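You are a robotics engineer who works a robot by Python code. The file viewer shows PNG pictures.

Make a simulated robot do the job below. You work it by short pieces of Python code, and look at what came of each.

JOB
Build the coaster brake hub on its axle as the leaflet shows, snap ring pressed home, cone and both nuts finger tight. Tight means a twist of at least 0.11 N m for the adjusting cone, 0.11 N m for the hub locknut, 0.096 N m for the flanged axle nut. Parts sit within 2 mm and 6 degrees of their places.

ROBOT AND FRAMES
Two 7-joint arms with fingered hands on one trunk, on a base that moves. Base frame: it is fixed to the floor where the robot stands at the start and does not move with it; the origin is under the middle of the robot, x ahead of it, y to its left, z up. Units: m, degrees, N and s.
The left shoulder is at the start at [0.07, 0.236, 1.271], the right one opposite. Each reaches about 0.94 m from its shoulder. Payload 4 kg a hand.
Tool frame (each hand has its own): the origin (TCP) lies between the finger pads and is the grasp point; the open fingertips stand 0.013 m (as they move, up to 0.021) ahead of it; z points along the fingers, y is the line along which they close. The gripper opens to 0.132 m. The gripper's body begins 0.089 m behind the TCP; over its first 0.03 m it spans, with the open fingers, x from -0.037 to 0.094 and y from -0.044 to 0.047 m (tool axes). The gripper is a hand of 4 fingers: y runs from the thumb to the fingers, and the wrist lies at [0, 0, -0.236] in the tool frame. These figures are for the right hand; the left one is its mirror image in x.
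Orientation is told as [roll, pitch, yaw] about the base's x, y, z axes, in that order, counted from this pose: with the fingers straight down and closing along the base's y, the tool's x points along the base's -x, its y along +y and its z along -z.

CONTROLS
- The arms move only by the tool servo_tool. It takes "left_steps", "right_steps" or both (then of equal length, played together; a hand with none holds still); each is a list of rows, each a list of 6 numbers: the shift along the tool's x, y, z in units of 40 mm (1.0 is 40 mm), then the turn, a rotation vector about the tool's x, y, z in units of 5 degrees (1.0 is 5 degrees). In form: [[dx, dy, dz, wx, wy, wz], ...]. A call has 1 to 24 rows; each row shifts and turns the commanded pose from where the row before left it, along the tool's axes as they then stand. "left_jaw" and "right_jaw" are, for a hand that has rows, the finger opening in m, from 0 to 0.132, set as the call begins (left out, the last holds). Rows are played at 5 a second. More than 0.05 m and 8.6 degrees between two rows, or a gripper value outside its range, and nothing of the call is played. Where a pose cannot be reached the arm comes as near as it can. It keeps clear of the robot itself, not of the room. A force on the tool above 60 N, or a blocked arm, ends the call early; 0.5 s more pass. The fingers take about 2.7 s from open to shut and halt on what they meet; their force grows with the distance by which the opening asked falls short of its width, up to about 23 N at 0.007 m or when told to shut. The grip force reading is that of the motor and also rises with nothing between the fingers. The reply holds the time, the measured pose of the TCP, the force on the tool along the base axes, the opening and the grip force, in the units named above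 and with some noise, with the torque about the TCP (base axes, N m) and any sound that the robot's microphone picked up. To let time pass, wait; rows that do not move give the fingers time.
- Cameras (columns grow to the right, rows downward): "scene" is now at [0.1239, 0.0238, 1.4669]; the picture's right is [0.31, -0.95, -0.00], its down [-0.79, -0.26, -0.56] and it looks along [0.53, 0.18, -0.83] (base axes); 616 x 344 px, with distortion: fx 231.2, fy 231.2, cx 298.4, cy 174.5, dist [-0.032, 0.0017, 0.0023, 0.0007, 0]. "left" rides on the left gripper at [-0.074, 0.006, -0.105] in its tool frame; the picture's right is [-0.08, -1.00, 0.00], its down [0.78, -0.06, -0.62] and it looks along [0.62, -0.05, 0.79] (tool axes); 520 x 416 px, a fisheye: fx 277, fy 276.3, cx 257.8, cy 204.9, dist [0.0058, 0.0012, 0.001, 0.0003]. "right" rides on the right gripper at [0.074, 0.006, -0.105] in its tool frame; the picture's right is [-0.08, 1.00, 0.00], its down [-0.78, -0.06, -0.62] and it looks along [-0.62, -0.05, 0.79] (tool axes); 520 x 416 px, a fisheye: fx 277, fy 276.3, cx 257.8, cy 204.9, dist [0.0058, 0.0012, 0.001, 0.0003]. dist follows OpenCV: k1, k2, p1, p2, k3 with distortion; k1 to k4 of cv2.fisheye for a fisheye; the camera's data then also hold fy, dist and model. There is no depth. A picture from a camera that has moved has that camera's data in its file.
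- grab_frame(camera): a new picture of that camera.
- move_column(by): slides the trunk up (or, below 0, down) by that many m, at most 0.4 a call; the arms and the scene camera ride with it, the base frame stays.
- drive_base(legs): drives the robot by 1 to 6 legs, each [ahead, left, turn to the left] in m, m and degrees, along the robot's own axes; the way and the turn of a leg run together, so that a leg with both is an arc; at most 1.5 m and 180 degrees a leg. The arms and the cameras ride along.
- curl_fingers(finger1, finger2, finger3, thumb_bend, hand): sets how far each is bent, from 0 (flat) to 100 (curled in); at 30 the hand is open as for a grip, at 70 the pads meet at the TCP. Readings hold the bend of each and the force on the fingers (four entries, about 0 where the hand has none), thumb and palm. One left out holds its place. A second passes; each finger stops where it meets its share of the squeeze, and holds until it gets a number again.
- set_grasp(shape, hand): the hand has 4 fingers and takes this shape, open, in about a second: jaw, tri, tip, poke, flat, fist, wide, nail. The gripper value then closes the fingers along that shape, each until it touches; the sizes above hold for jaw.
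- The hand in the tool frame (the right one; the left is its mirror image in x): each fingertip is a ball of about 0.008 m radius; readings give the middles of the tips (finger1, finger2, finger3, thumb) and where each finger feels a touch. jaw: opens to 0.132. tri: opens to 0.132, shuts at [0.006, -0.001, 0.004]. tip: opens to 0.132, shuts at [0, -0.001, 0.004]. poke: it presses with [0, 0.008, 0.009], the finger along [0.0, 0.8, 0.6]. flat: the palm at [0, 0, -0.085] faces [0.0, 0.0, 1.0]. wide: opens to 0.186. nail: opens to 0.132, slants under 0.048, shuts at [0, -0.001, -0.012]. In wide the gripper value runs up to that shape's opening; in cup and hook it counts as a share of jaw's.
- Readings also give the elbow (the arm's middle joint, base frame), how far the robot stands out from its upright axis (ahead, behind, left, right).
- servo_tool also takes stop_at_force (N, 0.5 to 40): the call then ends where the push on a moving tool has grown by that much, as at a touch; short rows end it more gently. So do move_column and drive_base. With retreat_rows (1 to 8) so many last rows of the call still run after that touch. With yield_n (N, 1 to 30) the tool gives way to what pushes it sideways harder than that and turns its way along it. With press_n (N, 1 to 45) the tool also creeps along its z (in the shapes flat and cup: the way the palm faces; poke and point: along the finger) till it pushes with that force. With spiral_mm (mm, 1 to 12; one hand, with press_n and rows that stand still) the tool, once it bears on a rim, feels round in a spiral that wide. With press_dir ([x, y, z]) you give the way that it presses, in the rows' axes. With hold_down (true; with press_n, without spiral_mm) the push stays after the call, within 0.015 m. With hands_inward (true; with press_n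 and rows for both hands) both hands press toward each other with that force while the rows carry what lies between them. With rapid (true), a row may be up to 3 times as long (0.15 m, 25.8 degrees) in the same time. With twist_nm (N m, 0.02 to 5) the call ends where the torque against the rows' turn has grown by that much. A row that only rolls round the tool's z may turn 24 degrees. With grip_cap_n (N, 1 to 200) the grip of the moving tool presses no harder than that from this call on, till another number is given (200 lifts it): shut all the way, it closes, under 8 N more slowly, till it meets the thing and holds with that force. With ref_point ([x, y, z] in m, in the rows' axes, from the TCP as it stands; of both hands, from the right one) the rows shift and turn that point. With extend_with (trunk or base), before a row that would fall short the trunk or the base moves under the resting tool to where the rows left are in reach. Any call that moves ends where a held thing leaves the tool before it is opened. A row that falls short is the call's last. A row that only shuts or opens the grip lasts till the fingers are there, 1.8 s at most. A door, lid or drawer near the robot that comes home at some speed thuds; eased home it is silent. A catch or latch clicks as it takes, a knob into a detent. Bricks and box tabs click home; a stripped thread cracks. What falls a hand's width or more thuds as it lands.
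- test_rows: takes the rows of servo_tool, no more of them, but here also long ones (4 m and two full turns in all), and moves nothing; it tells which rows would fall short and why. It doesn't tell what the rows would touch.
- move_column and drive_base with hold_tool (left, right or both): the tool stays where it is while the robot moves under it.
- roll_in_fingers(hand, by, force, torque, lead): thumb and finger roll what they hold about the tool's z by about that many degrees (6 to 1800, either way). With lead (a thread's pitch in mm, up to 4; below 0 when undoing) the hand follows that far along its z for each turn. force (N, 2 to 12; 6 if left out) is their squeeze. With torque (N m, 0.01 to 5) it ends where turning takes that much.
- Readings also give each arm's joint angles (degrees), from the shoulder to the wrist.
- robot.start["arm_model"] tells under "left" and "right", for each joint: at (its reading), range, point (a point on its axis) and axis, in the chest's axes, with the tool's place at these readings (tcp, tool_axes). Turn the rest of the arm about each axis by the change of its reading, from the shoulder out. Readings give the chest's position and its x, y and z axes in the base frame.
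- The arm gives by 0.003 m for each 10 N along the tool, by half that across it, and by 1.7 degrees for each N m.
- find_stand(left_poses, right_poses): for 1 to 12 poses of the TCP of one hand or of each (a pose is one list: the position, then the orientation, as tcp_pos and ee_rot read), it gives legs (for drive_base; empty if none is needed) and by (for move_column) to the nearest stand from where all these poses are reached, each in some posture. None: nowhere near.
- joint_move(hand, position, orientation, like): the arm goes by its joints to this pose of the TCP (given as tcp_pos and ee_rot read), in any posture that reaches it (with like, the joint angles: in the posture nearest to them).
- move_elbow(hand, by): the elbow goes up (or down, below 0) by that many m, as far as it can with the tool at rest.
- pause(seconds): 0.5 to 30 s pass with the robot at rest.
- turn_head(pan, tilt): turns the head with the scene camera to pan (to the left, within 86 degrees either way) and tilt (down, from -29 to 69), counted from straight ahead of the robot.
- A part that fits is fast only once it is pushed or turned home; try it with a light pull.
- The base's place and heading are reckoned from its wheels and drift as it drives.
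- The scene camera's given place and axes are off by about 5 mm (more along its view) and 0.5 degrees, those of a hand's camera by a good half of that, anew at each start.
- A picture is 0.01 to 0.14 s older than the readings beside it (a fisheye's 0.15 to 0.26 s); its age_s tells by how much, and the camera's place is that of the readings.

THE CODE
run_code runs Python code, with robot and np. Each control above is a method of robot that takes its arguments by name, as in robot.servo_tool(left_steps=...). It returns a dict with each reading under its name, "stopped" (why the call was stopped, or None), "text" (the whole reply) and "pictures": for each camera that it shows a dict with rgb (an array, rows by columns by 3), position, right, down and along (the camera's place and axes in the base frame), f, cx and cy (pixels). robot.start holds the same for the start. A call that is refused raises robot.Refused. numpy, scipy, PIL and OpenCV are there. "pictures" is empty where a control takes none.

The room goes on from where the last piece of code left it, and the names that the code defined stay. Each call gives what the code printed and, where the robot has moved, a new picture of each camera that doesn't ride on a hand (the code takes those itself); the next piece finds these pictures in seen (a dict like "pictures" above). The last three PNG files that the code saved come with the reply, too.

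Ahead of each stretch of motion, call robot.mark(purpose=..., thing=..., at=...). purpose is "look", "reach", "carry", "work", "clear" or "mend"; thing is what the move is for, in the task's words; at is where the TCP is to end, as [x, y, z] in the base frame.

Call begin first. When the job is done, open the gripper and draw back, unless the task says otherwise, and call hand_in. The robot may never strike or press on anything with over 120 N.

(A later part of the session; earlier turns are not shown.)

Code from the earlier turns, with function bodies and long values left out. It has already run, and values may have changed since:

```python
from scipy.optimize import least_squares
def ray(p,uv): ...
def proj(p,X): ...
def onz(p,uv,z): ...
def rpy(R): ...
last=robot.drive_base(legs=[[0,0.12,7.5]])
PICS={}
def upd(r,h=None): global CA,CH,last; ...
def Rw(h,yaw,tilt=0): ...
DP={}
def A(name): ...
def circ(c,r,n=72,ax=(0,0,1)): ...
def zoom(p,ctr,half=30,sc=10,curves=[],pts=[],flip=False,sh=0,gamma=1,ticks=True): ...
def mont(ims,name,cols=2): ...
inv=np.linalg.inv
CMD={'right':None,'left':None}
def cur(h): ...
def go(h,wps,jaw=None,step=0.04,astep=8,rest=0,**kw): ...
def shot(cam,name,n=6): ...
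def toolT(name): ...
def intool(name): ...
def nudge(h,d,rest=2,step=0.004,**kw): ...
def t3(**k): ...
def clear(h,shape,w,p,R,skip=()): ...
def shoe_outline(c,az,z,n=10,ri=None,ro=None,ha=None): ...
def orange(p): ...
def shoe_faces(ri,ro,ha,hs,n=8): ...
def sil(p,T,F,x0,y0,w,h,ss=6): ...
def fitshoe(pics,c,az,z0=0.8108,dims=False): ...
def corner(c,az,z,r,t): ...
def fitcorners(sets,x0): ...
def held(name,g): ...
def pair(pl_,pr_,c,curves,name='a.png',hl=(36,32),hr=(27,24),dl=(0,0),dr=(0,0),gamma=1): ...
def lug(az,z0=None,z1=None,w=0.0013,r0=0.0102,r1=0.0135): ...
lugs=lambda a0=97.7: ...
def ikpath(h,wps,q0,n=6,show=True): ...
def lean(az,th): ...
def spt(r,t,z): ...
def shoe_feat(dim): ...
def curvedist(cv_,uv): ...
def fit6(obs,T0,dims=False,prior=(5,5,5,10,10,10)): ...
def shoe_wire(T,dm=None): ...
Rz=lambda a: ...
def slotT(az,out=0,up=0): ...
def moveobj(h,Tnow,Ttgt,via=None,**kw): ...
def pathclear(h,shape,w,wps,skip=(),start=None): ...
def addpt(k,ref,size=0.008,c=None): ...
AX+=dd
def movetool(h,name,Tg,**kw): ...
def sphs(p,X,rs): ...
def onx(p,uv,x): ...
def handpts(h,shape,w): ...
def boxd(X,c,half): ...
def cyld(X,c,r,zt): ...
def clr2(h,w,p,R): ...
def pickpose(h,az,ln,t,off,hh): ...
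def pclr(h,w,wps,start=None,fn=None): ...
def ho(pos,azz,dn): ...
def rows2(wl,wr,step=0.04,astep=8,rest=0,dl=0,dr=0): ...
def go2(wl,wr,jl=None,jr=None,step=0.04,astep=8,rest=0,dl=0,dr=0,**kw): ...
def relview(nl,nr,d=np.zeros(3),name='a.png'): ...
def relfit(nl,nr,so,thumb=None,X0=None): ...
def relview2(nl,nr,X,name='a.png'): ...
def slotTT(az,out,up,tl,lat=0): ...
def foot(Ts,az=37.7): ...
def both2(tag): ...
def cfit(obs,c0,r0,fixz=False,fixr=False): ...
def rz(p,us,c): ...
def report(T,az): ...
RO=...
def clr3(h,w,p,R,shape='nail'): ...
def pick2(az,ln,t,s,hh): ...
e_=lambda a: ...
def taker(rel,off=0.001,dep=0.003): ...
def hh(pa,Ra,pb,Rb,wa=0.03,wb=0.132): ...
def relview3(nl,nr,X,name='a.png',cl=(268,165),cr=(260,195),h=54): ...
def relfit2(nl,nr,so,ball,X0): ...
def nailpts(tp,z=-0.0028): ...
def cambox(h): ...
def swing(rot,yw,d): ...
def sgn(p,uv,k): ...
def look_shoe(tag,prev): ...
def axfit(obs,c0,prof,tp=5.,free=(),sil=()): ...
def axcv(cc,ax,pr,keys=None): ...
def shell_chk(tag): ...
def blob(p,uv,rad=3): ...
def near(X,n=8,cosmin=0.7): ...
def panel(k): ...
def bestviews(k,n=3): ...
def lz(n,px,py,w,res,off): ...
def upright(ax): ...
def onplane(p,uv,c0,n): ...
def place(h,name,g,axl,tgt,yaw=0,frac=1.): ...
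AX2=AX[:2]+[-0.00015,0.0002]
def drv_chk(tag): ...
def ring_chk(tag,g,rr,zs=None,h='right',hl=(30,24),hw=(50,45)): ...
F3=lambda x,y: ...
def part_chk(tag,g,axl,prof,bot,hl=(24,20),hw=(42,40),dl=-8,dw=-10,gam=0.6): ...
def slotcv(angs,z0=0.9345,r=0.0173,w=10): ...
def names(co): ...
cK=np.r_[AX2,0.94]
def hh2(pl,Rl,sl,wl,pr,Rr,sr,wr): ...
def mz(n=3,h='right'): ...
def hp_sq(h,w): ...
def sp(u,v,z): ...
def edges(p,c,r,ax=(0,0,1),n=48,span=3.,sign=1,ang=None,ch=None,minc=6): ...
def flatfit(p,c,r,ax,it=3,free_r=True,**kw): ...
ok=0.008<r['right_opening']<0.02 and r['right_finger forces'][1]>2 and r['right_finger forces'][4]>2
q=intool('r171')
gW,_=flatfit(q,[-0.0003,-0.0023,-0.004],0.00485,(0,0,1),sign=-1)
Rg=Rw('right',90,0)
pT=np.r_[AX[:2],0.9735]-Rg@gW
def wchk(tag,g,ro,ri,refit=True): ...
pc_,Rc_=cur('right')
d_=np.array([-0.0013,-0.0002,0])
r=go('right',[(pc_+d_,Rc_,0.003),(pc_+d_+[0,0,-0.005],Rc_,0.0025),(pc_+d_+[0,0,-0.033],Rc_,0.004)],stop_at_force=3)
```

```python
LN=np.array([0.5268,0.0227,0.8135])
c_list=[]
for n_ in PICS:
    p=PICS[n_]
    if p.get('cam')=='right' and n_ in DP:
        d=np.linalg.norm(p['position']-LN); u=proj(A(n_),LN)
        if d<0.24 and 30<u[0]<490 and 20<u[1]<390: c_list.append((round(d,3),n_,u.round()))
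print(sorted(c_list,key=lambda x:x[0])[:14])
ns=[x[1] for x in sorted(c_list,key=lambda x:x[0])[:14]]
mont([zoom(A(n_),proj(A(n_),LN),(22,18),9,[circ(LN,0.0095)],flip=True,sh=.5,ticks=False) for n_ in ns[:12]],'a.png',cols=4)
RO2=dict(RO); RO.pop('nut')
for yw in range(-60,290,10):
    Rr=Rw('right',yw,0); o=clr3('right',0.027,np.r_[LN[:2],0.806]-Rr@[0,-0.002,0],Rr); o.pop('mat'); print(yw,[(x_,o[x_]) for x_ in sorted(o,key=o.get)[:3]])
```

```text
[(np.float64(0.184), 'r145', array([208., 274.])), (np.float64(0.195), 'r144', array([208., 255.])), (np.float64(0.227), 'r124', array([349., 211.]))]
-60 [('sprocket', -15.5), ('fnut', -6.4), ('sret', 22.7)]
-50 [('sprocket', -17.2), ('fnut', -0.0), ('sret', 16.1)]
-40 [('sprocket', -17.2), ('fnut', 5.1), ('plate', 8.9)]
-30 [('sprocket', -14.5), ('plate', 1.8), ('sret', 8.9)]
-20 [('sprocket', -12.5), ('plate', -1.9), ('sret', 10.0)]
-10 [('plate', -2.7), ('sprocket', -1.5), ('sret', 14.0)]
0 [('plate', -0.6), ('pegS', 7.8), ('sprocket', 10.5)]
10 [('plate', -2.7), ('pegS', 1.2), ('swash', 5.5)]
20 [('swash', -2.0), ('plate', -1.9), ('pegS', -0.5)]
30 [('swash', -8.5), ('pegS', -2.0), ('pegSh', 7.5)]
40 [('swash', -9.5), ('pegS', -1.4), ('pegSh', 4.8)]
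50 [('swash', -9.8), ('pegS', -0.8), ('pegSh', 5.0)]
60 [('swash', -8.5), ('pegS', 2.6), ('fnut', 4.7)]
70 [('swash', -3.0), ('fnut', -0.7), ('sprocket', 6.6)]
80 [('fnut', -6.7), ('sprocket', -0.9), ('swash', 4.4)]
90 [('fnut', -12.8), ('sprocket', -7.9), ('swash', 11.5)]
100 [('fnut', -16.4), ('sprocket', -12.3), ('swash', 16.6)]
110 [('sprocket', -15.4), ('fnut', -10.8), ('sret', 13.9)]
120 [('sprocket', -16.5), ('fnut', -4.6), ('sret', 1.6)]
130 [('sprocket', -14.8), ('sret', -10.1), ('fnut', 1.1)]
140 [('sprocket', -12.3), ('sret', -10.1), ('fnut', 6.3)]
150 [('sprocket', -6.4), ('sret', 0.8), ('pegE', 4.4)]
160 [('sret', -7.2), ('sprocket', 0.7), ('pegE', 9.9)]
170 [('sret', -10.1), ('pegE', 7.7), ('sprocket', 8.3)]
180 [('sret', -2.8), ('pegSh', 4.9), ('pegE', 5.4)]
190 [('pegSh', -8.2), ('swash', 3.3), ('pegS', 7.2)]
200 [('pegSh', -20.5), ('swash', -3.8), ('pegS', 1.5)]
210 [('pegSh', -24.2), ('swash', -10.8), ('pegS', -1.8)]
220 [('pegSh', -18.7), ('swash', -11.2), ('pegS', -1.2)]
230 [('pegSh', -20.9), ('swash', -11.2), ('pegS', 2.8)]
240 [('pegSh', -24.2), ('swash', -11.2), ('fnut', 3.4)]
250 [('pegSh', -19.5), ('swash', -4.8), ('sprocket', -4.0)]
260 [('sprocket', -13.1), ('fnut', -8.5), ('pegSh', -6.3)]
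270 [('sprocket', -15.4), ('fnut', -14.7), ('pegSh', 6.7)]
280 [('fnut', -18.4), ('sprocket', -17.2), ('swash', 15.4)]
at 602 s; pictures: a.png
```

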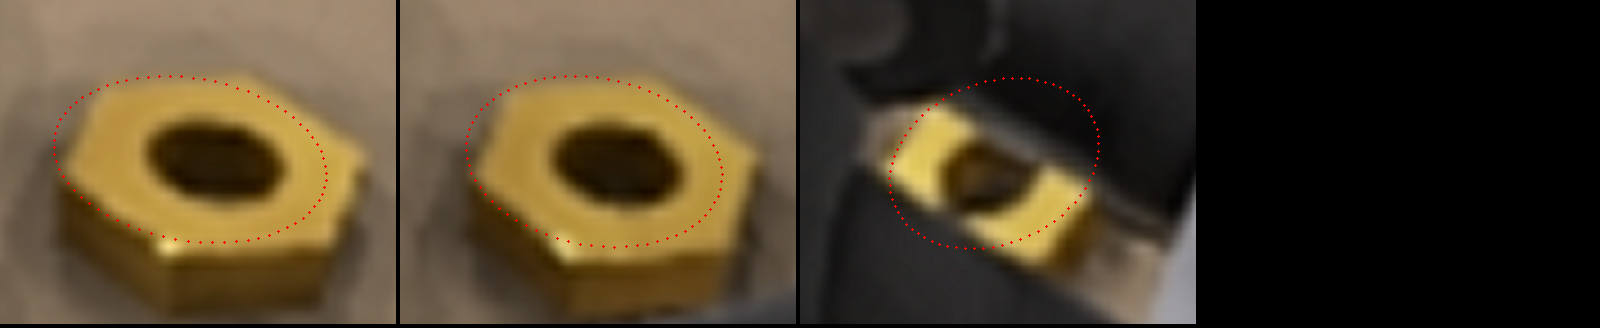

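```python
def unz(ctr,half,sc,XY,off=(0,0),flip=True):
    hw,hh_=half; x0,y0=int(round(ctr[0]))-hw,int(round(ctr[1]))-hh_; o=[]
    for X_,Y_ in XY:
        X_-=off[0]; Y_-=off[1]
        if flip: X_=2*hw*sc-1-X_; Y_=2*hh_*sc-1-Y_
        o.append([(X_-(sc-1)/2)/sc+x0,(Y_-(sc-1)/2)/sc+y0])
    return np.array(o)
p5,p4=A('r145'),A('r144')
U5=unz(proj(p5,LN),(22,18),9,[(368,152),(243,72),(105,92),(65,168),(165,245),(335,245),(165,315),(322,305)])
U4=unz(proj(p4,LN),(22,18),9,[(760,155),(645,72),(512,90),(475,172),(568,258),(730,255),(572,322),(720,312)],off=(400,0))
def hexv(c,r,az): return np.array([np.array(c)+r*np.array([np.cos(np.radians(az+60*i)),np.sin(np.radians(az+60*i)),0]) for i in range(6)])
def fh(x):
    V=hexv(x[:3]/1000,x[3]/1000,x[4]); B=V[4:6].copy(); B[:,2]=0.8088; V=np.r_[V,B]
    return np.r_[(proj(p5,V)-U5).ravel(),(proj(p4,V)-U4).ravel()]
s=least_squares(fh,[528,22,814,10.5,5]); print(s.x.round(2),s.fun.std().round(2))
LN=s.x[:3]/1000; LNaz=s.x[4]
for yw in (-6,-4,-2,0,2,4,6):
    Rr=Rw('right',yw,0); o=clr3('right',0.024,np.r_[LN[:2],0.8075]-Rr@[0,-0.001,0],Rr); o.pop('mat'); print(yw,[(x_,o[x_]) for x_ in sorted(o,key=o.get)[:4]])
```

```text
[528.23  20.95 814.56  11.03  11.85] 0.56
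-6 [('sprocket', 1.0), ('plate', 1.1), ('pegS', 12.4), ('swash', 16.8)]
-4 [('plate', 1.5), ('sprocket', 3.3), ('pegS', 10.4), ('swash', 15.6)]
-2 [('plate', 2.4), ('sprocket', 5.7), ('pegS', 8.6), ('swash', 14.2)]
0 [('plate', 2.7), ('pegS', 6.8), ('sprocket', 8.0), ('swash', 12.8)]
2 [('plate', 2.1), ('pegS', 4.9), ('sprocket', 10.4), ('swash', 11.4)]
4 [('plate', 1.5), ('pegS', 3.1), ('swash', 9.9), ('sprocket', 12.7)]
6 [('plate', 1.1), ('pegS', 1.4), ('swash', 8.5), ('sprocket', 15.0)]
at 602 s; pictures: none, as the robot has not moved
```

```python
def clr4(h,w,p,R):
    o=clr3(h,w,p,R); Hp=handpts(h,'nail',w); X_=Hp[:,:3]@R.T+p; r=Hp[:,3]
    o['hub']=round(float((np.minimum(np.minimum(cyld(X_,AX,0.033,0.915),cyld(X_,AX,0.021,0.935)),cyld(X_,AX,0.013,0.945))-r).min())*1000,1); o.pop('mat'); return o
RN=Rw('right',1.5,0); pN=np.r_[LN[:2],0.842]-RN@[0,-0.0015,0]
pc_,Rc_=cur('right')
wps=[(pc_+[0,0,0.012],Rc_,0.006),(pc_+[0.003,-0.025,0.016],Rc_,0.025),(np.array([0.526,0.11,0.95]),Rw('right',72,0)),(np.array([0.528,0.035,0.90]),Rw('right',22,0)),(pN+[0,0,0.018],RN),(pN,RN,0.012)]
pclr('right',0.025,wps,fn=clr4)
robot.mark(purpose='clear',thing='black washer',at=[float(v) for v in wps[1][0]])
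r=upd(robot.servo_tool(right_steps=[[0.]*6]*3,right_jaw=0.025),'right')
go('right',wps[:2])
robot.mark(purpose='reach',thing='hub locknut',at=[float(pN[0]),float(pN[1]),0.8075])
go('right',wps[2:],rest=2)
a,b=both2('174')
cvs=[hexv(LN,0.01103,LNaz)]
mont([zoom(b,(300,190),(220,130),4,cvs,flip=True),zoom(a,proj(a,cK),(30,24),15,[circ(np.r_[AX2,0.9435],0.01255),circ(np.r_[AX2,0.945],0.0111)],flip=True,sh=0.7,gamma=.7)],'a.png',cols=1)
```

```text
{'axle': 7.0, 'hub': 3.1}
{'axle': 7.2, 'hub': 13.0}
{'axle': 24.4}
{'hub': 21.4}
{'hub': 18.7}
{}
t=604.4 right pos=[0.5208, 0.1918, 0.9411] rot=[0.1, 0.5, 97.6] F=[0.7, -0.3, 0.9] M=[0.03, -0.01, 0.0] open=0.0252 grip=0.0 ff=[0.0, 0.0, 0.0, 0.0, 0.0, 0.1] || right joints allow a turn about the tool's z of: [180.0, -180.0]
t=605.7 right pos=[0.5249, 0.1675, 0.958] rot=[0.1, 0.5, 97.6] F=[-1.0, -0.4, -0.1] M=[-0.01, 0.0, 0.02] open=0.0252 grip=0.1 ff=[0.0, 0.0, 0.1, 0.0, 0.0, 0.0] || right joints allow a turn about the tool's z of: [180.0, -180.0]
   read-cmd [1.1 1.1 1.  0.  0.  0. ]
t=609.6 right pos=[0.5272, 0.0219, 0.8422] rot=[0.3, 0.0, 9.3] F=[0.1, -0.5, 0.3] M=[-0.01, 0.01, -0.02] open=0.0252 grip=0.0 ff=[0.0, 0.1, 0.1, 0.0, 0.1, 0.0] || right joints allow a turn about the tool's z of: [110.0, -250.0]
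   read-cmd [-0.8 -0.5  0.2  0.3  0.   0.1]
l174 31 [ 0.35  0.24 -1.49  0.05  0.04 -0.12] +- [0.15 0.12 0.17 0.03 0.04 0.04] med 0.16
r174 6 [-1.47  0.27 -0.41 -0.    0.08  0.07] +- [0.22 0.32 0.39 0.13 0.11 0.12] med 0.09
at 610 s; pictures: scene
```

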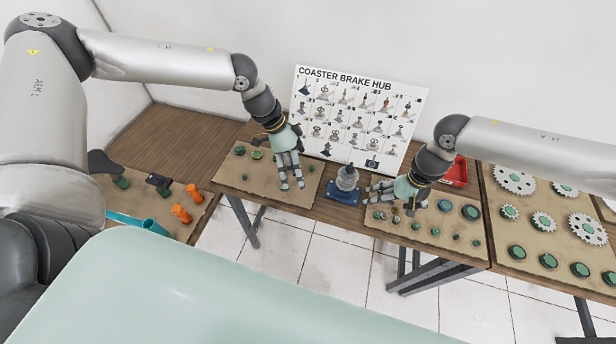

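```python
mont([zoom(b,(300,170),(220,130),4,cvs,flip=True)],'a.png',cols=1)
mont([zoom(b,proj(b,LN),(30,24),15,cvs,flip=True,sh=.5),zoom(a,proj(a,cK),(30,24),15,[circ(np.r_[AX2,0.9435],0.01255),circ(np.r_[AX2,0.945],0.0111)],flip=True,sh=0.7,gamma=.7)],'b.png')
```

```text
at 610 s; pictures: a.png, b.png
```

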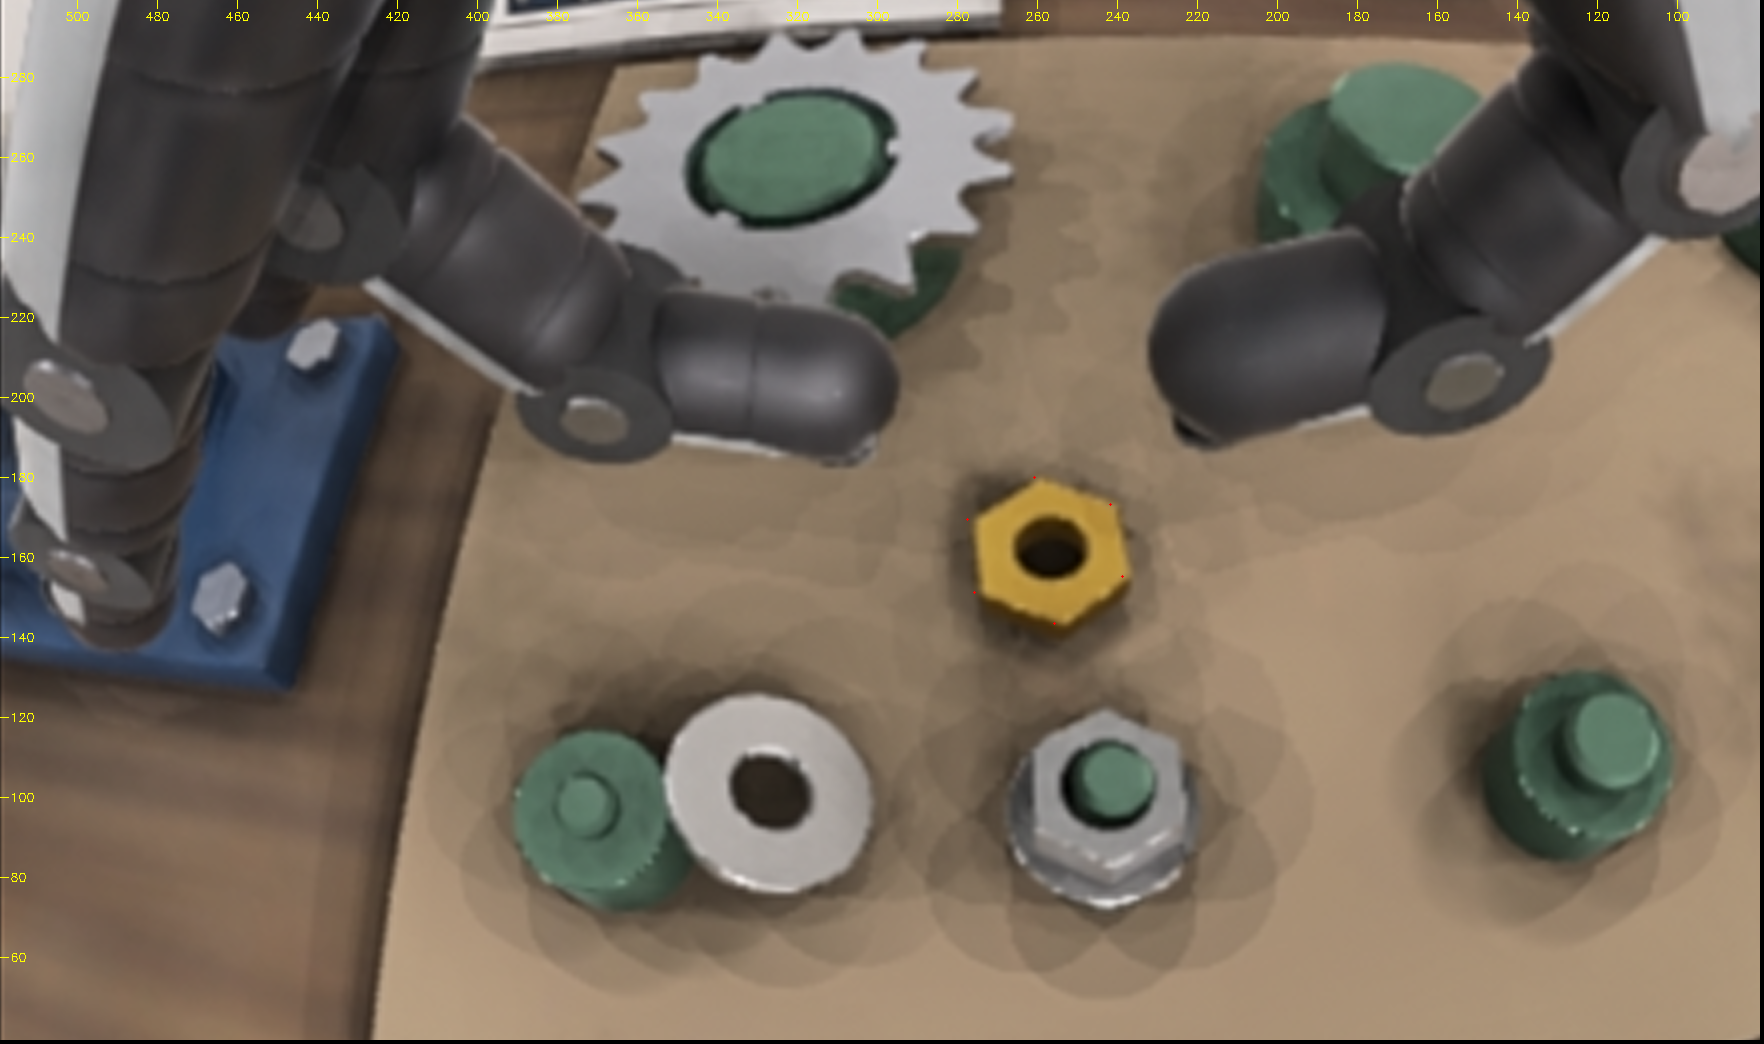

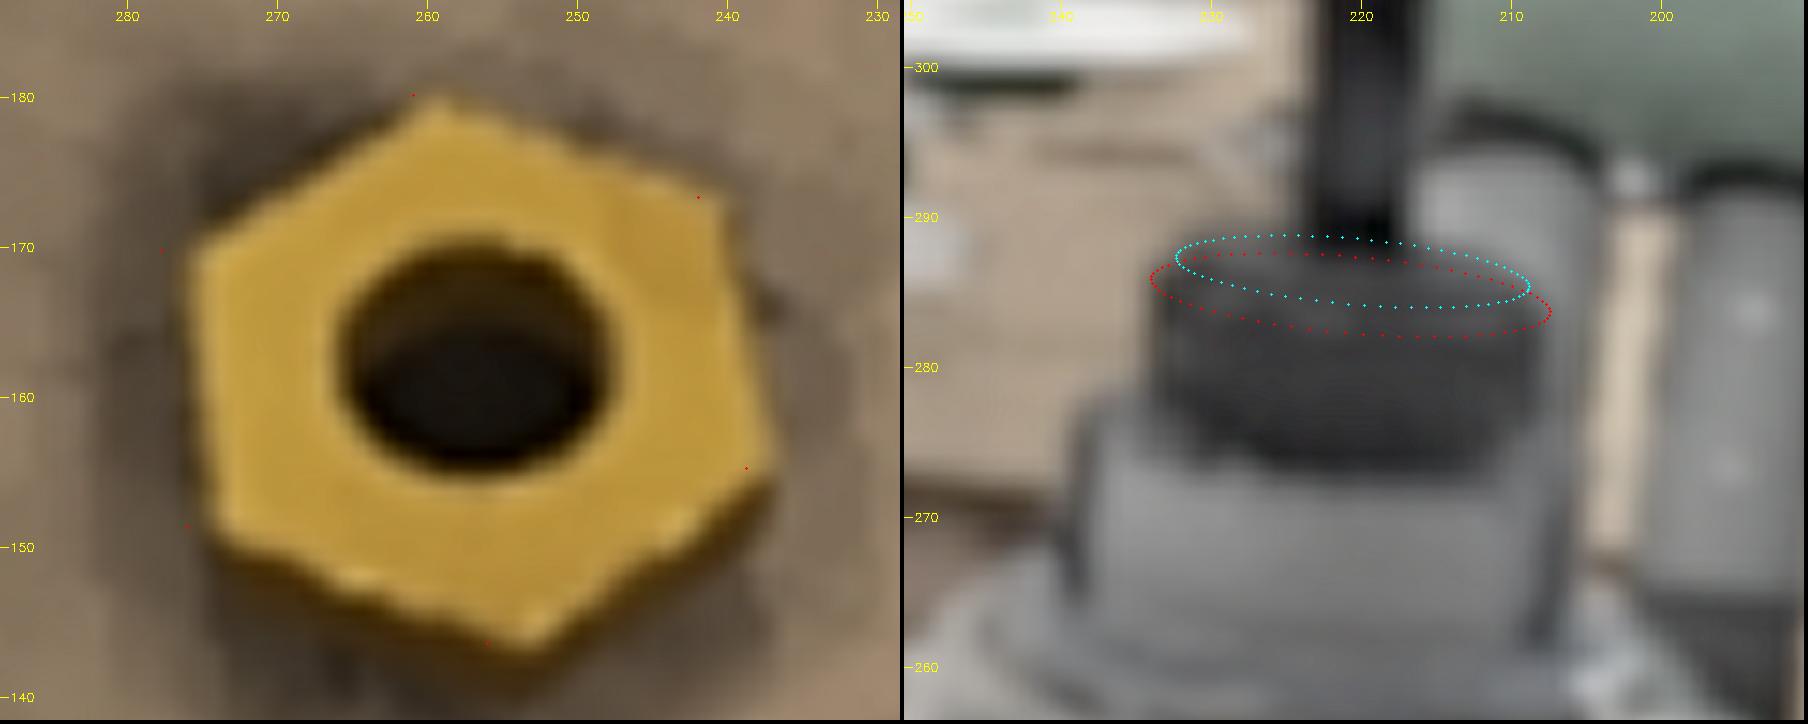

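```python
U7=unz(proj(b,LN),(30,24),15,[(438,98),(188,250),(215,540),(532,655),(778,475),(722,200)])
def fh(x):
    V=hexv(x[:3]/1000,x[3]/1000,x[4]); B=V[4:6].copy(); B[:,2]=0.8088; V2=np.r_[V,B]; Vs=V+np.r_[x[5:7],0]/1000
    return np.r_[(proj(p5,V2)-U5).ravel(),(proj(p4,V2)-U4).ravel(),2*(proj(b,Vs)-U7).ravel(),x[5:7]/0.7]
s=least_squares(fh,[528,22,814,10.5,11,0,0]); print(s.x.round(2),s.fun.std().round(2))
LN=(s.x[:3]+np.r_[s.x[5:7],0])/1000; LNaz=s.x[4]; LNr=s.x[3]/1000
Tt=toolT('r174'); print('tool',Tt[:3,3].round(4),rpy(Tt[:3,:3]).round(1),'nut in tool',(inv(Tt)@np.r_[LN,1])[:3].round(4))
flatfit(b,LN,0.0049,(0,0,1),sign=1)
for u in ((422,212),(448,129),(464,150),(441,214)):
    print(u,[onz(b,u,z).round(4) for z in (0.811,0.815)])
for u in ((420,206),(446,127)): print('bottom',onz(b,u,0.801).round(4))
```

```text
[528.15  20.67 814.8   11.09  12.36  -0.19  -0.77] 0.6
tool [0.5263 0.0223 0.8417] [0.1 0.1 9.3] nut in tool [-0.0013 -0.0027  0.0269]
flatfit [528.18  20.04 814.8 ] r 4.75 48 rms 0.07
(422, 212) [array([0.5554, 0.1367, 0.811 ]), array([0.5523, 0.1329, 0.815 ])]
(448, 129) [array([0.4938, 0.1277, 0.811 ]), array([0.4927, 0.1241, 0.815 ])]
(464, 150) [array([0.5044, 0.1474, 0.811 ]), array([0.5029, 0.1433, 0.815 ])]
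(441, 214) [array([0.5558, 0.1554, 0.811 ]), array([0.5528, 0.151 , 0.815 ])]
bottom [0.5576 0.1415 0.801 ]
bottom [0.4957 0.1342 0.801 ]
at 610 s; pictures: none, as the robot has not moved
```

```python
pc_,Rc_=cur('right'); RN=Rw('right',3,0); d_=Rc_@np.array([-0.0011,-0.0010,0])
r=go('right',[(pc_+d_+[0,0,-0.012],RN,0.008),(pc_+d_+[0,0,-0.031],RN,0.005),(pc_+d_+[0,0,-0.039],RN,0.002)],stop_at_force=2)
shot('right','r175'); q=intool('r175')
gL,_=flatfit(q,[0,-0.002,-0.0092],0.00475,(0,0,1),span=5); print(last['right_fingertips'])
mont([zoom(PICS['r175'],(260,195),(80,45),10,flip=True,sh=.5,gamma=.8)],'a.png',cols=1)
```

```text
t=612.5 right pos=[0.5289, 0.023, 0.8054] rot=[0.1, 0.1, 10.7] F=[-0.4, -1.1, 0.7] M=[-0.07, -0.02, 0.02] open=0.0252 grip=0.1 ff=[0.1, 0.1, 0.1, 0.0, 1.1, 0.1] STOPPED: stopped in row 10 (right hand): the force on the tool changed by as much as was asked; the commanded pose now lies on the row's line, as far along as the tool got || right joints allow a turn about the tool's z of: [120.0, -240.0] | stopped in row 10 (right hand): the force on the tool changed by as much as was asked; the commanded pose now lies on the row's line, as far along as the tool got
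flatfit [ 0.35 -2.59 -9.2 ] r 4.81 48 rms 0.08
[[0.0227, 0.1032, -0.0121], [-0.0002, 0.0205, -0.0112], [-0.0232, 0.1, -0.0097], [-0.0004, -0.022, -0.0114]]
at 612 s; pictures: scene, a.png
```

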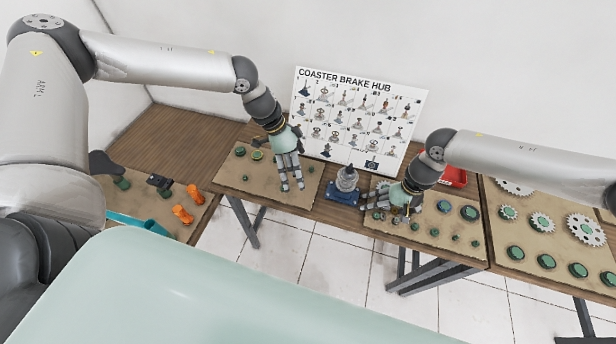

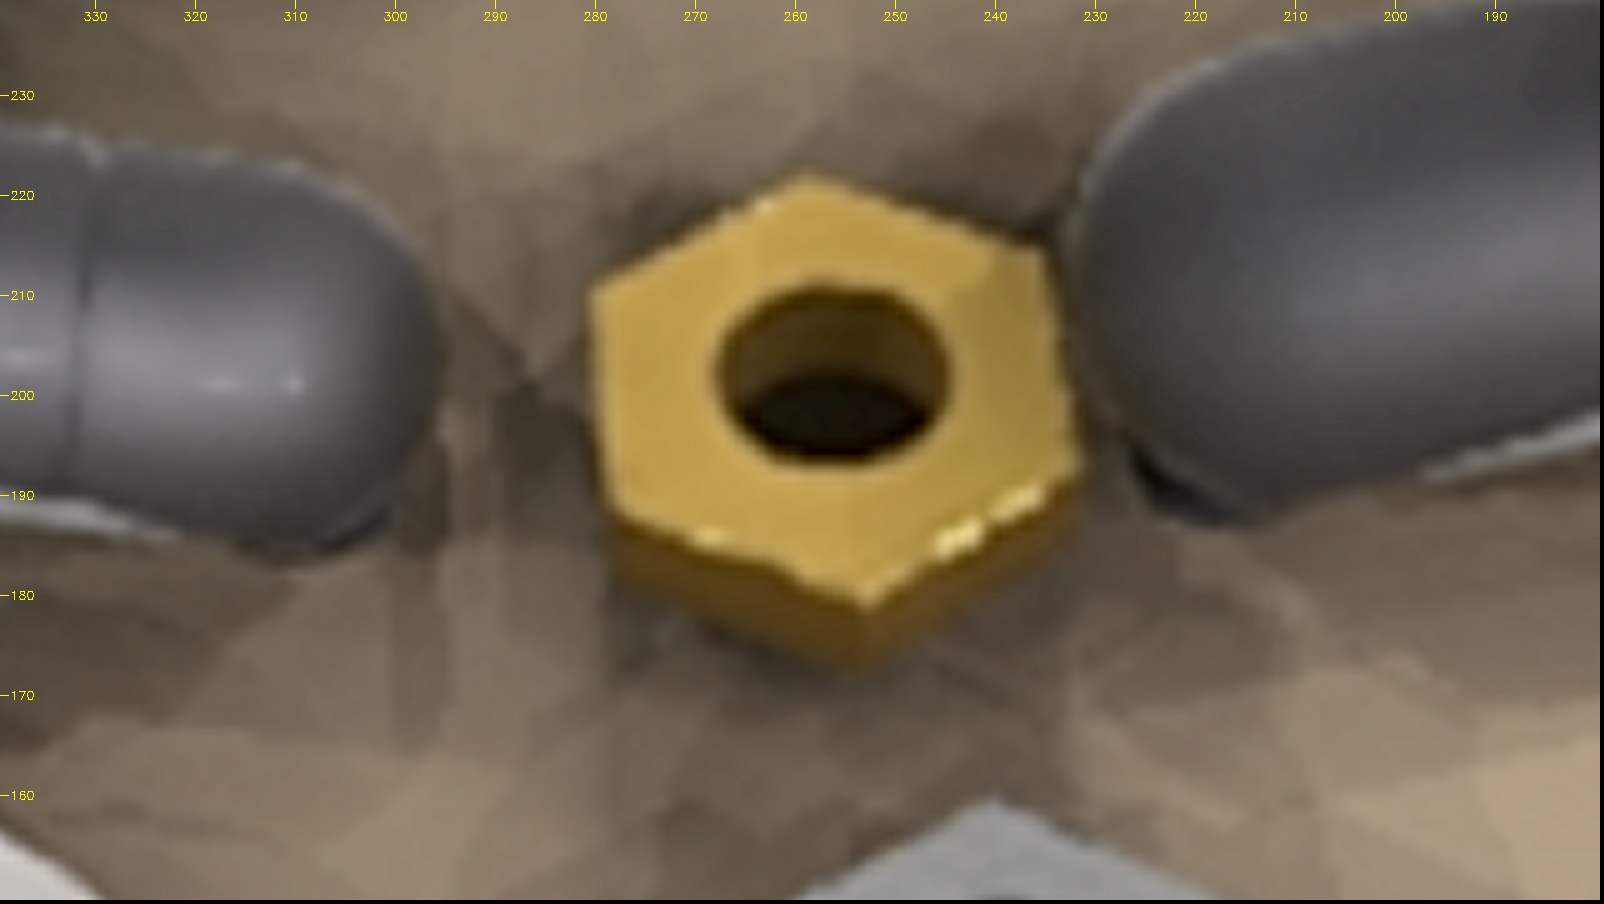

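```python
r=upd(robot.servo_tool(right_steps=[[0.]*6]*5,right_jaw=0.0,grip_cap_n=6),'right')
shot('right','r176'); print(last['right_fingertips'])
ok=0.010<r['right_opening']<0.02 and r['right_finger forces'][1]>2 and r['right_finger forces'][4]>2
if ok:
    robot.mark(purpose='carry',thing='hub locknut',at=[0.522,0.193,0.946])
    pc_,Rc_=cur('right'); r=go('right',[(pc_+[0,0,0.006],Rc_,0.003),(pc_+[0,0,0.04],Rc_,0.009)],rest=1)
    shot('right','r177'); print(last['right_fingertips'])
    gL,_=flatfit(intool('r177'),[0,-0.002,-0.0092],0.00475,(0,0,1),span=5)
mont([zoom(PICS[n_],(260,195),(60,40),10,flip=True,sh=.5,gamma=.8) for n_ in ('r176','r177') if n_ in PICS],'a.png',cols=1)
```

```text
t=614.2 right pos=[0.5276, 0.0228, 0.8065] rot=[0.2, 0.1, 10.7] F=[-0.2, 0.8, 2.7] M=[0.02, -0.02, 0.0] open=0.0145 grip=5.5 ff=[0.4, 4.0, 0.4, 0.0, 3.7, 0.1] || right joints allow a turn about the tool's z of: [120.0, -240.0]
[[0.0232, 0.0911, -0.0043], [0.001, 0.0148, -0.0117], [-0.0234, 0.091, -0.0025], [0.0005, -0.0184, -0.0128]]
t=615.9 right pos=[0.5274, 0.0218, 0.8475] rot=[0.2, 0.2, 10.7] F=[-0.1, -0.4, 0.0] M=[-0.01, 0.01, 0.02] open=0.0125 grip=5.8 ff=[0.1, 4.8, 0.1, 0.0, 4.8, 0.1] || right joints allow a turn about the tool's z of: [110.0, -240.0]
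   read-cmd [-0.2 -1.   1.  -0.   0.1 -0. ]
[[0.0232, 0.0793, 0.0034], [-0.0003, 0.0139, -0.0109], [-0.0231, 0.079, 0.0036], [0.0002, -0.0168, -0.0127]]
flatfit [ 2.06 -0.76 -9.2 ] r 4.75 36 rms 0.10
at 616 s; pictures: scene, a.png
```

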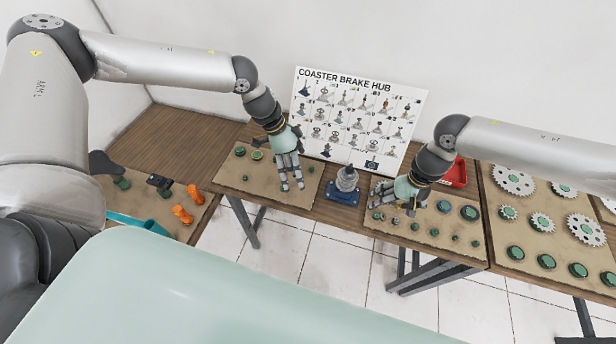

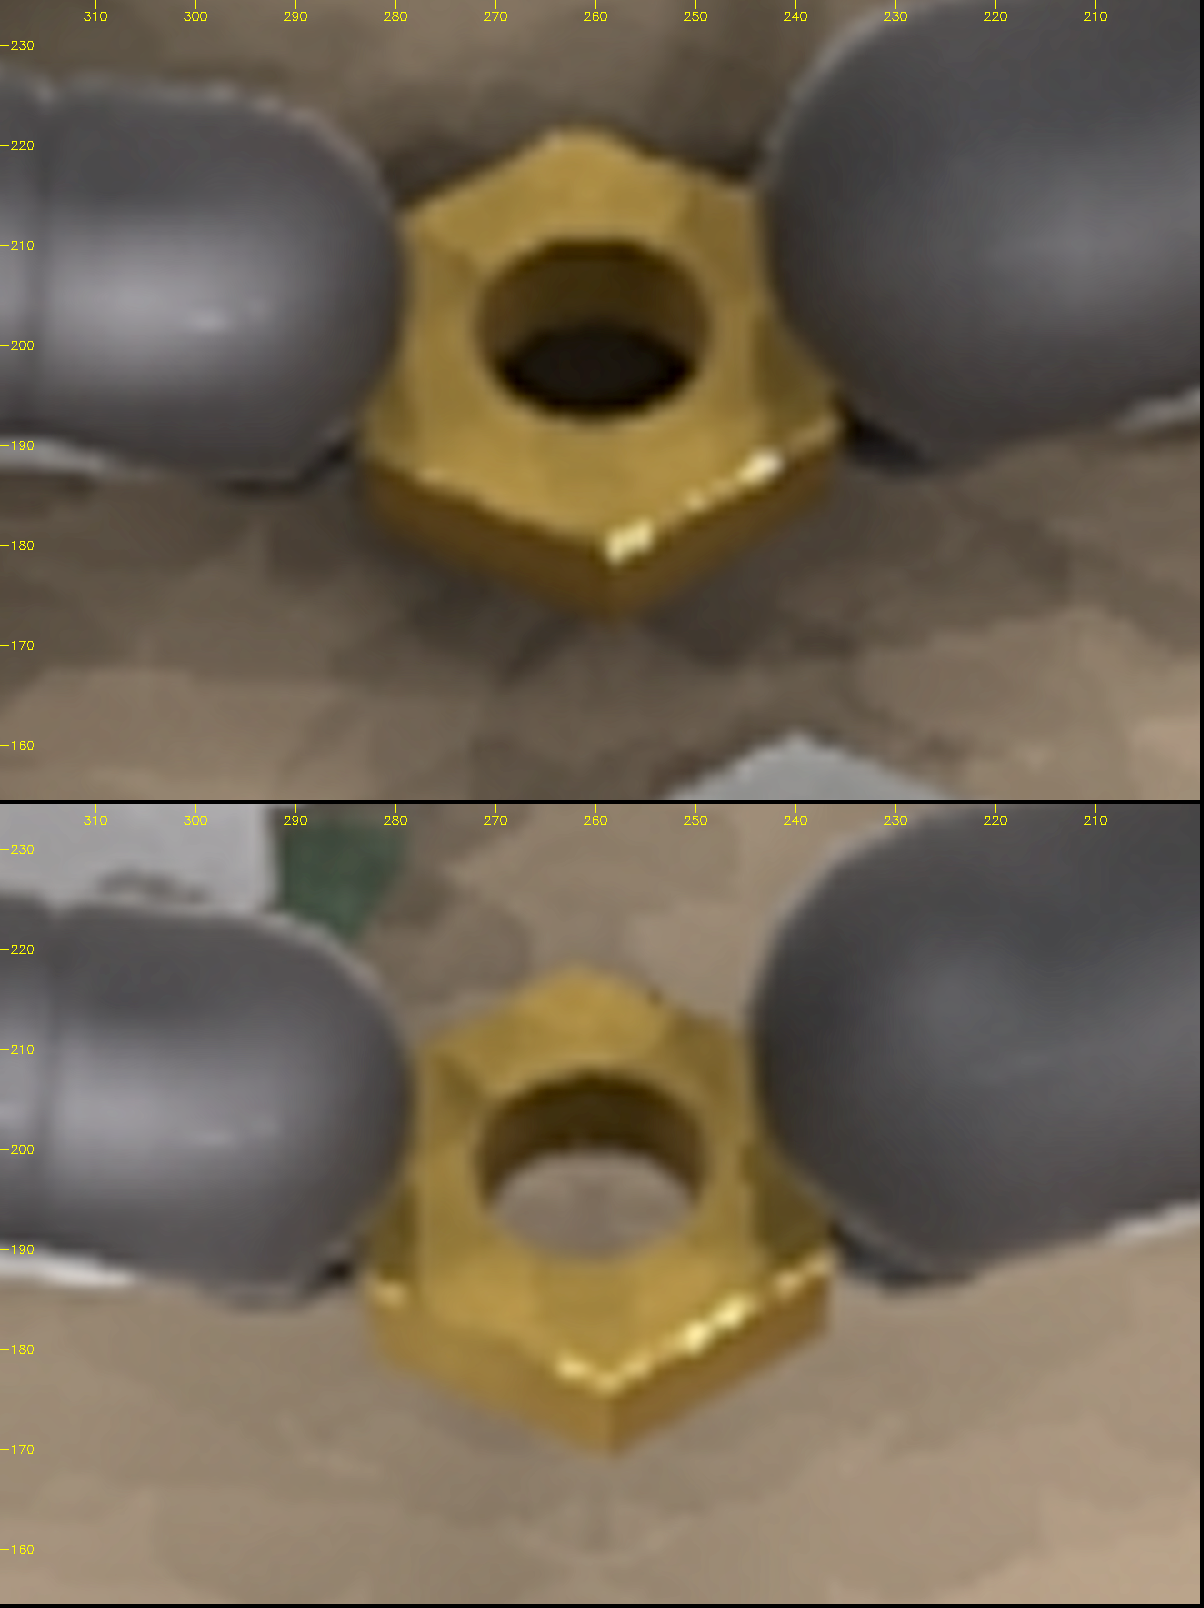

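```python
q=intool('r177'); d=ray(q,proj(q,gL)); gL=q['position']+d*(0.0004-q['position'][0])/d[0]; print(gL.round(4))
pT=np.r_[AX[:2],0.9695+0.005+0.006]-Rg@gL
wps=[(np.array([0.528,0.035,0.905]),Rw('right',22,0)),(np.array([0.526,0.11,0.975]),Rw('right',72,0)),(pT+[0,-0.004,0.005],Rg,0.03),(pT,Rg,0.004)]
pclr('right',0.0125,wps,fn=clr4)
go('right',wps,rest=2)
def nchk(tag,g,rv,th,az_t=0):
    a,b=both2(tag); Tt=toolT('r'+tag); cc=held('r'+tag,g); print('centre-AX',((cc[:2]-AX[:2])*1000).round(2),'top',cc[2].round(4),'bias',((Tt[:3,3]-cur('right')[0])*1000).round(1))
    V=hexv(g,rv,az_t); E=np.concatenate([np.linspace(V[i],V[(i+1)%6],8) for i in range(6)]); E=np.r_[E,E+[0,0,th]]@Tt[:3,:3].T+Tt[:3,3]
    cv_=[E,circ(cc,0.00475),circ(np.r_[AX[:2],0.9695],0.0033)]
    mont([zoom(a,proj(a,cc)+[0,-5],(22,17),21,cv_,flip=True,sh=0.7,gamma=.8),zoom(b,proj(b,cc)+[0,-5],(36,30),12,cv_,flip=True,sh=0.7,gamma=.7)],'a.png')
    return a,b,cc
a,b,cc=nchk('178',gL,0.0111,0.006)
```

```text
[ 0.0004 -0.0009 -0.007 ]
{'hub': 18.9}
{'hub': 23.1}
{'axle': 14.4}
{'axle': 9.8}
t=620.0 right pos=[0.522, 0.1924, 0.9715] rot=[-0.2, 0.4, 97.3] F=[0.7, -0.7, 0.1] M=[-0.01, -0.01, 0.0] open=0.0125 grip=6.3 ff=[0.0, 4.7, 0.0, 0.1, 4.7, 0.1] || right joints allow a turn about the tool's z of: [180.0, -180.0]
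   read-cmd [ 0.7 -0.8 -2.  -0.4 -0.3 -0.4]
l178 30 [ 0.52  0.81 -0.88  0.09  0.05 -0.07] +- [0.15 0.13 0.16 0.03 0.04 0.04] med 0.18
r178 25 [ 0.85 -0.75 -0.93 -0.33  0.05 -0.14] +- [0.15 0.17 0.17 0.05 0.06 0.04] med 0.07
centre-AX [ 1.22 -0.95] top 0.9789 bias [ 1.2 -1.  -1.6]
at 620 s; pictures: scene, a.png
```

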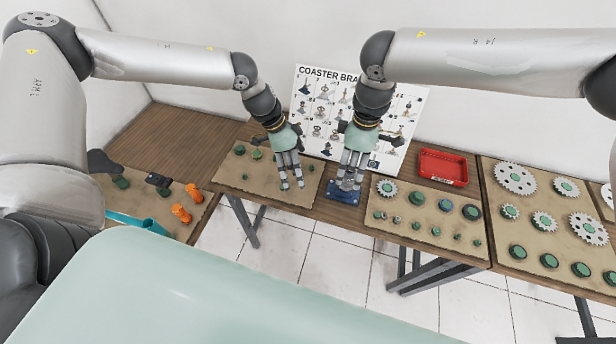

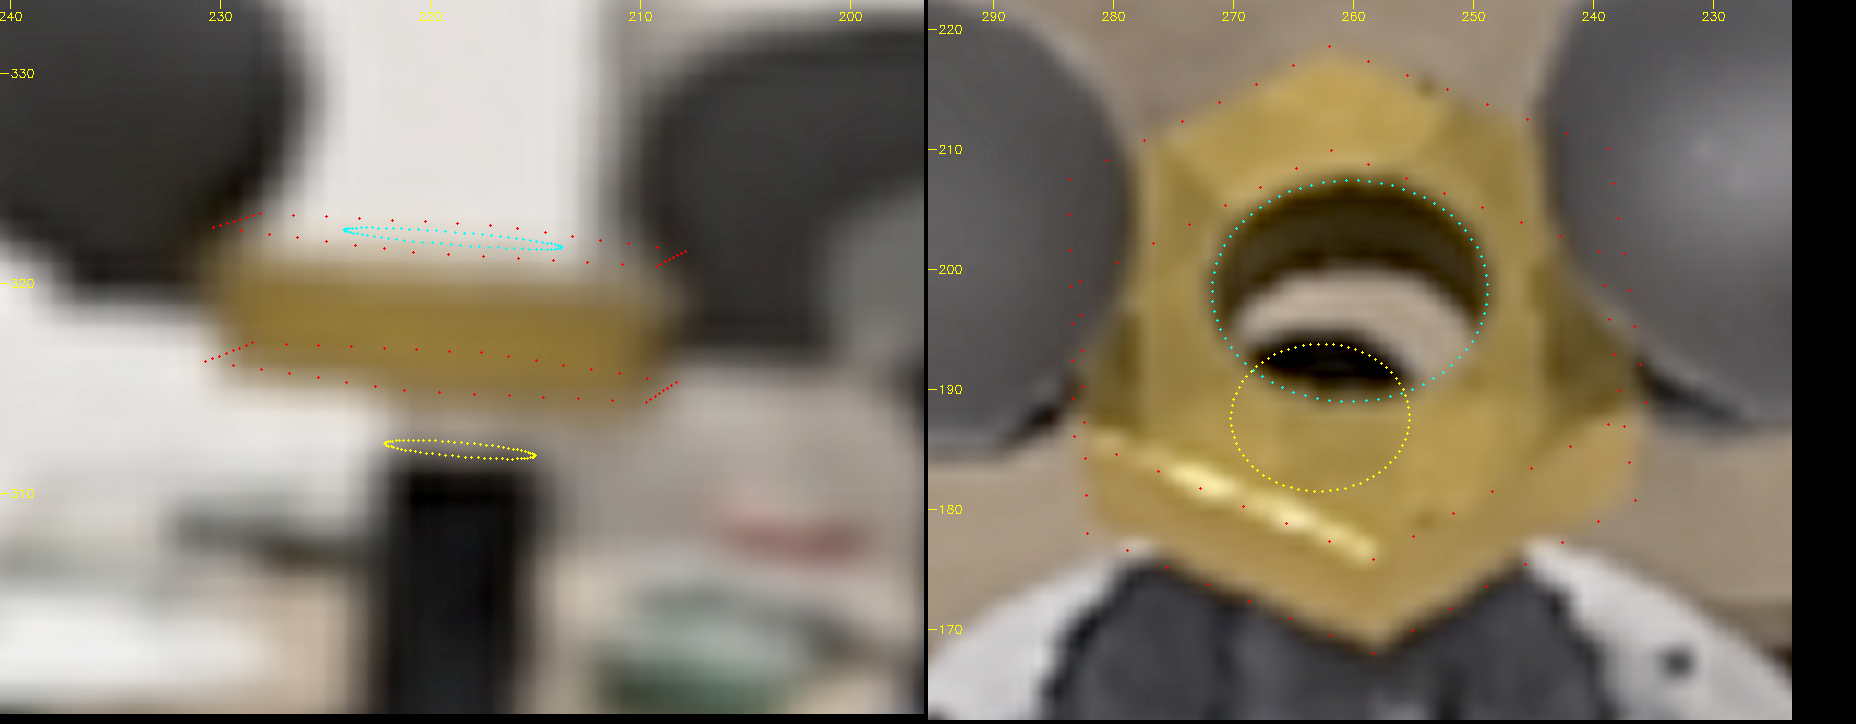

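```python
pc_,Rc_=cur('right'); d_=np.array([-0.0012,0.0007,0])
r=go('right',[(pc_+d_+[0,0,-0.0005],Rc_,0.003),(pc_+d_+[0,0,-0.010],Rc_,0.002),(pc_+d_+[0,0,-0.029],Rc_,0.003)],stop_at_force=2)
a,b,cc=nchk('179',gL,0.0111,0.006)
```

```text
t=622.0 right pos=[0.5187, 0.1931, 0.9653] rot=[-0.2, 0.4, 97.3] F=[-0.2, 2.0, -1.7] M=[0.02, -0.02, -0.03] open=0.0128 grip=6.0 ff=[0.0, 4.2, 0.0, 0.0, 5.7, 0.0] STOPPED: stopped in row 7 (right hand): the force on the tool changed by as much as was asked; the commanded pose now lies on the row's line, as far along as the tool got || right joints allow a turn about the tool's z of: [180.0, -180.0] | stopped in row 7 (right hand): the force on the tool changed by as much as was asked; the commanded pose now lies on the row's line, as far along as the tool got
l179 30 [ 0.7   0.99 -1.12  0.08  0.04 -0.09] +- [0.16 0.12 0.17 0.03 0.04 0.04] med 0.13
r179 27 [ 1.25  0.28 -0.64 -0.14  0.19  0.1 ] +- [0.16 0.18 0.2  0.05 0.07 0.04] med 0.08
centre-AX [-0.36 -0.53] top 0.9716 bias [ 2.3 -0.5 -0.7]
at 622 s; pictures: scene, a.png
```

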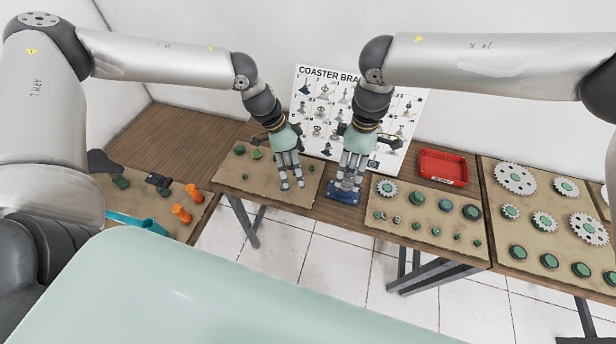

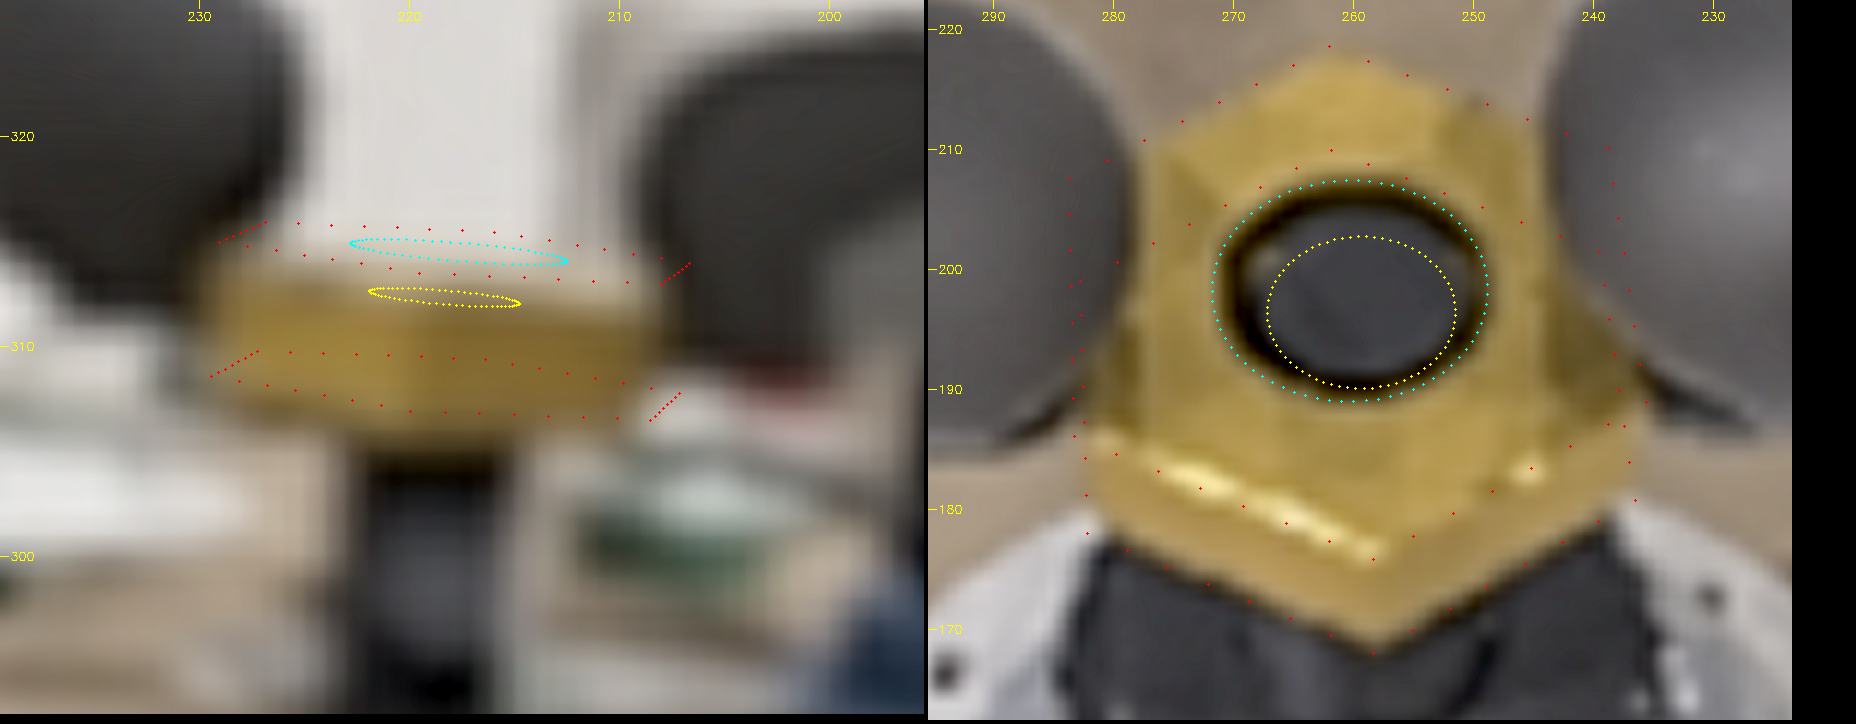

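```python
pc_,Rc_=cur('right')
r=upd(robot.servo_tool(right_steps=[list(np.r_[Rc_.T@np.array([0.0001,0.0005,-0.001])/0.04,0,0,0])]+[list(np.r_[Rc_.T@np.array([0,0,-0.0025])/0.04,0,0,0])]*8,stop_at_force=3),'right'); CMD['right']=None
a,b,cc=nchk('180',gL,0.0111,0.006)
```

```text
t=624.1 right pos=[0.5203, 0.1924, 0.9503] rot=[-0.2, 0.4, 97.3] F=[1.0, 1.9, -0.1] M=[-0.02, 0.02, 0.05] open=0.0129 grip=5.5 ff=[0.0, 4.5, 0.1, 0.0, 5.9, 0.0] STOPPED: stopped in row 8 (right hand): the force on the tool changed by as much as was asked; the commanded pose now lies on the row's line, as far along as the tool got || right joints allow a turn about the tool's z of: [180.0, -180.0] | stopped in row 8 (right hand): the force on the tool changed by as much as was asked; the commanded pose now lies on the row's line, as far along as the tool got
l180 30 [ 0.76  1.12 -1.23  0.07  0.05 -0.09] +- [0.15 0.13 0.16 0.03 0.04 0.04] med 0.15
r180 24 [ 0.41 -0.08  0.18 -0.04  0.28  0.19] +- [0.13 0.19 0.18 0.06 0.06 0.05] med 0.11
centre-AX [ 0.12 -0.92] top 0.9576 bias [ 1.1 -0.1  0.3]
at 624 s; pictures: scene, a.png
```

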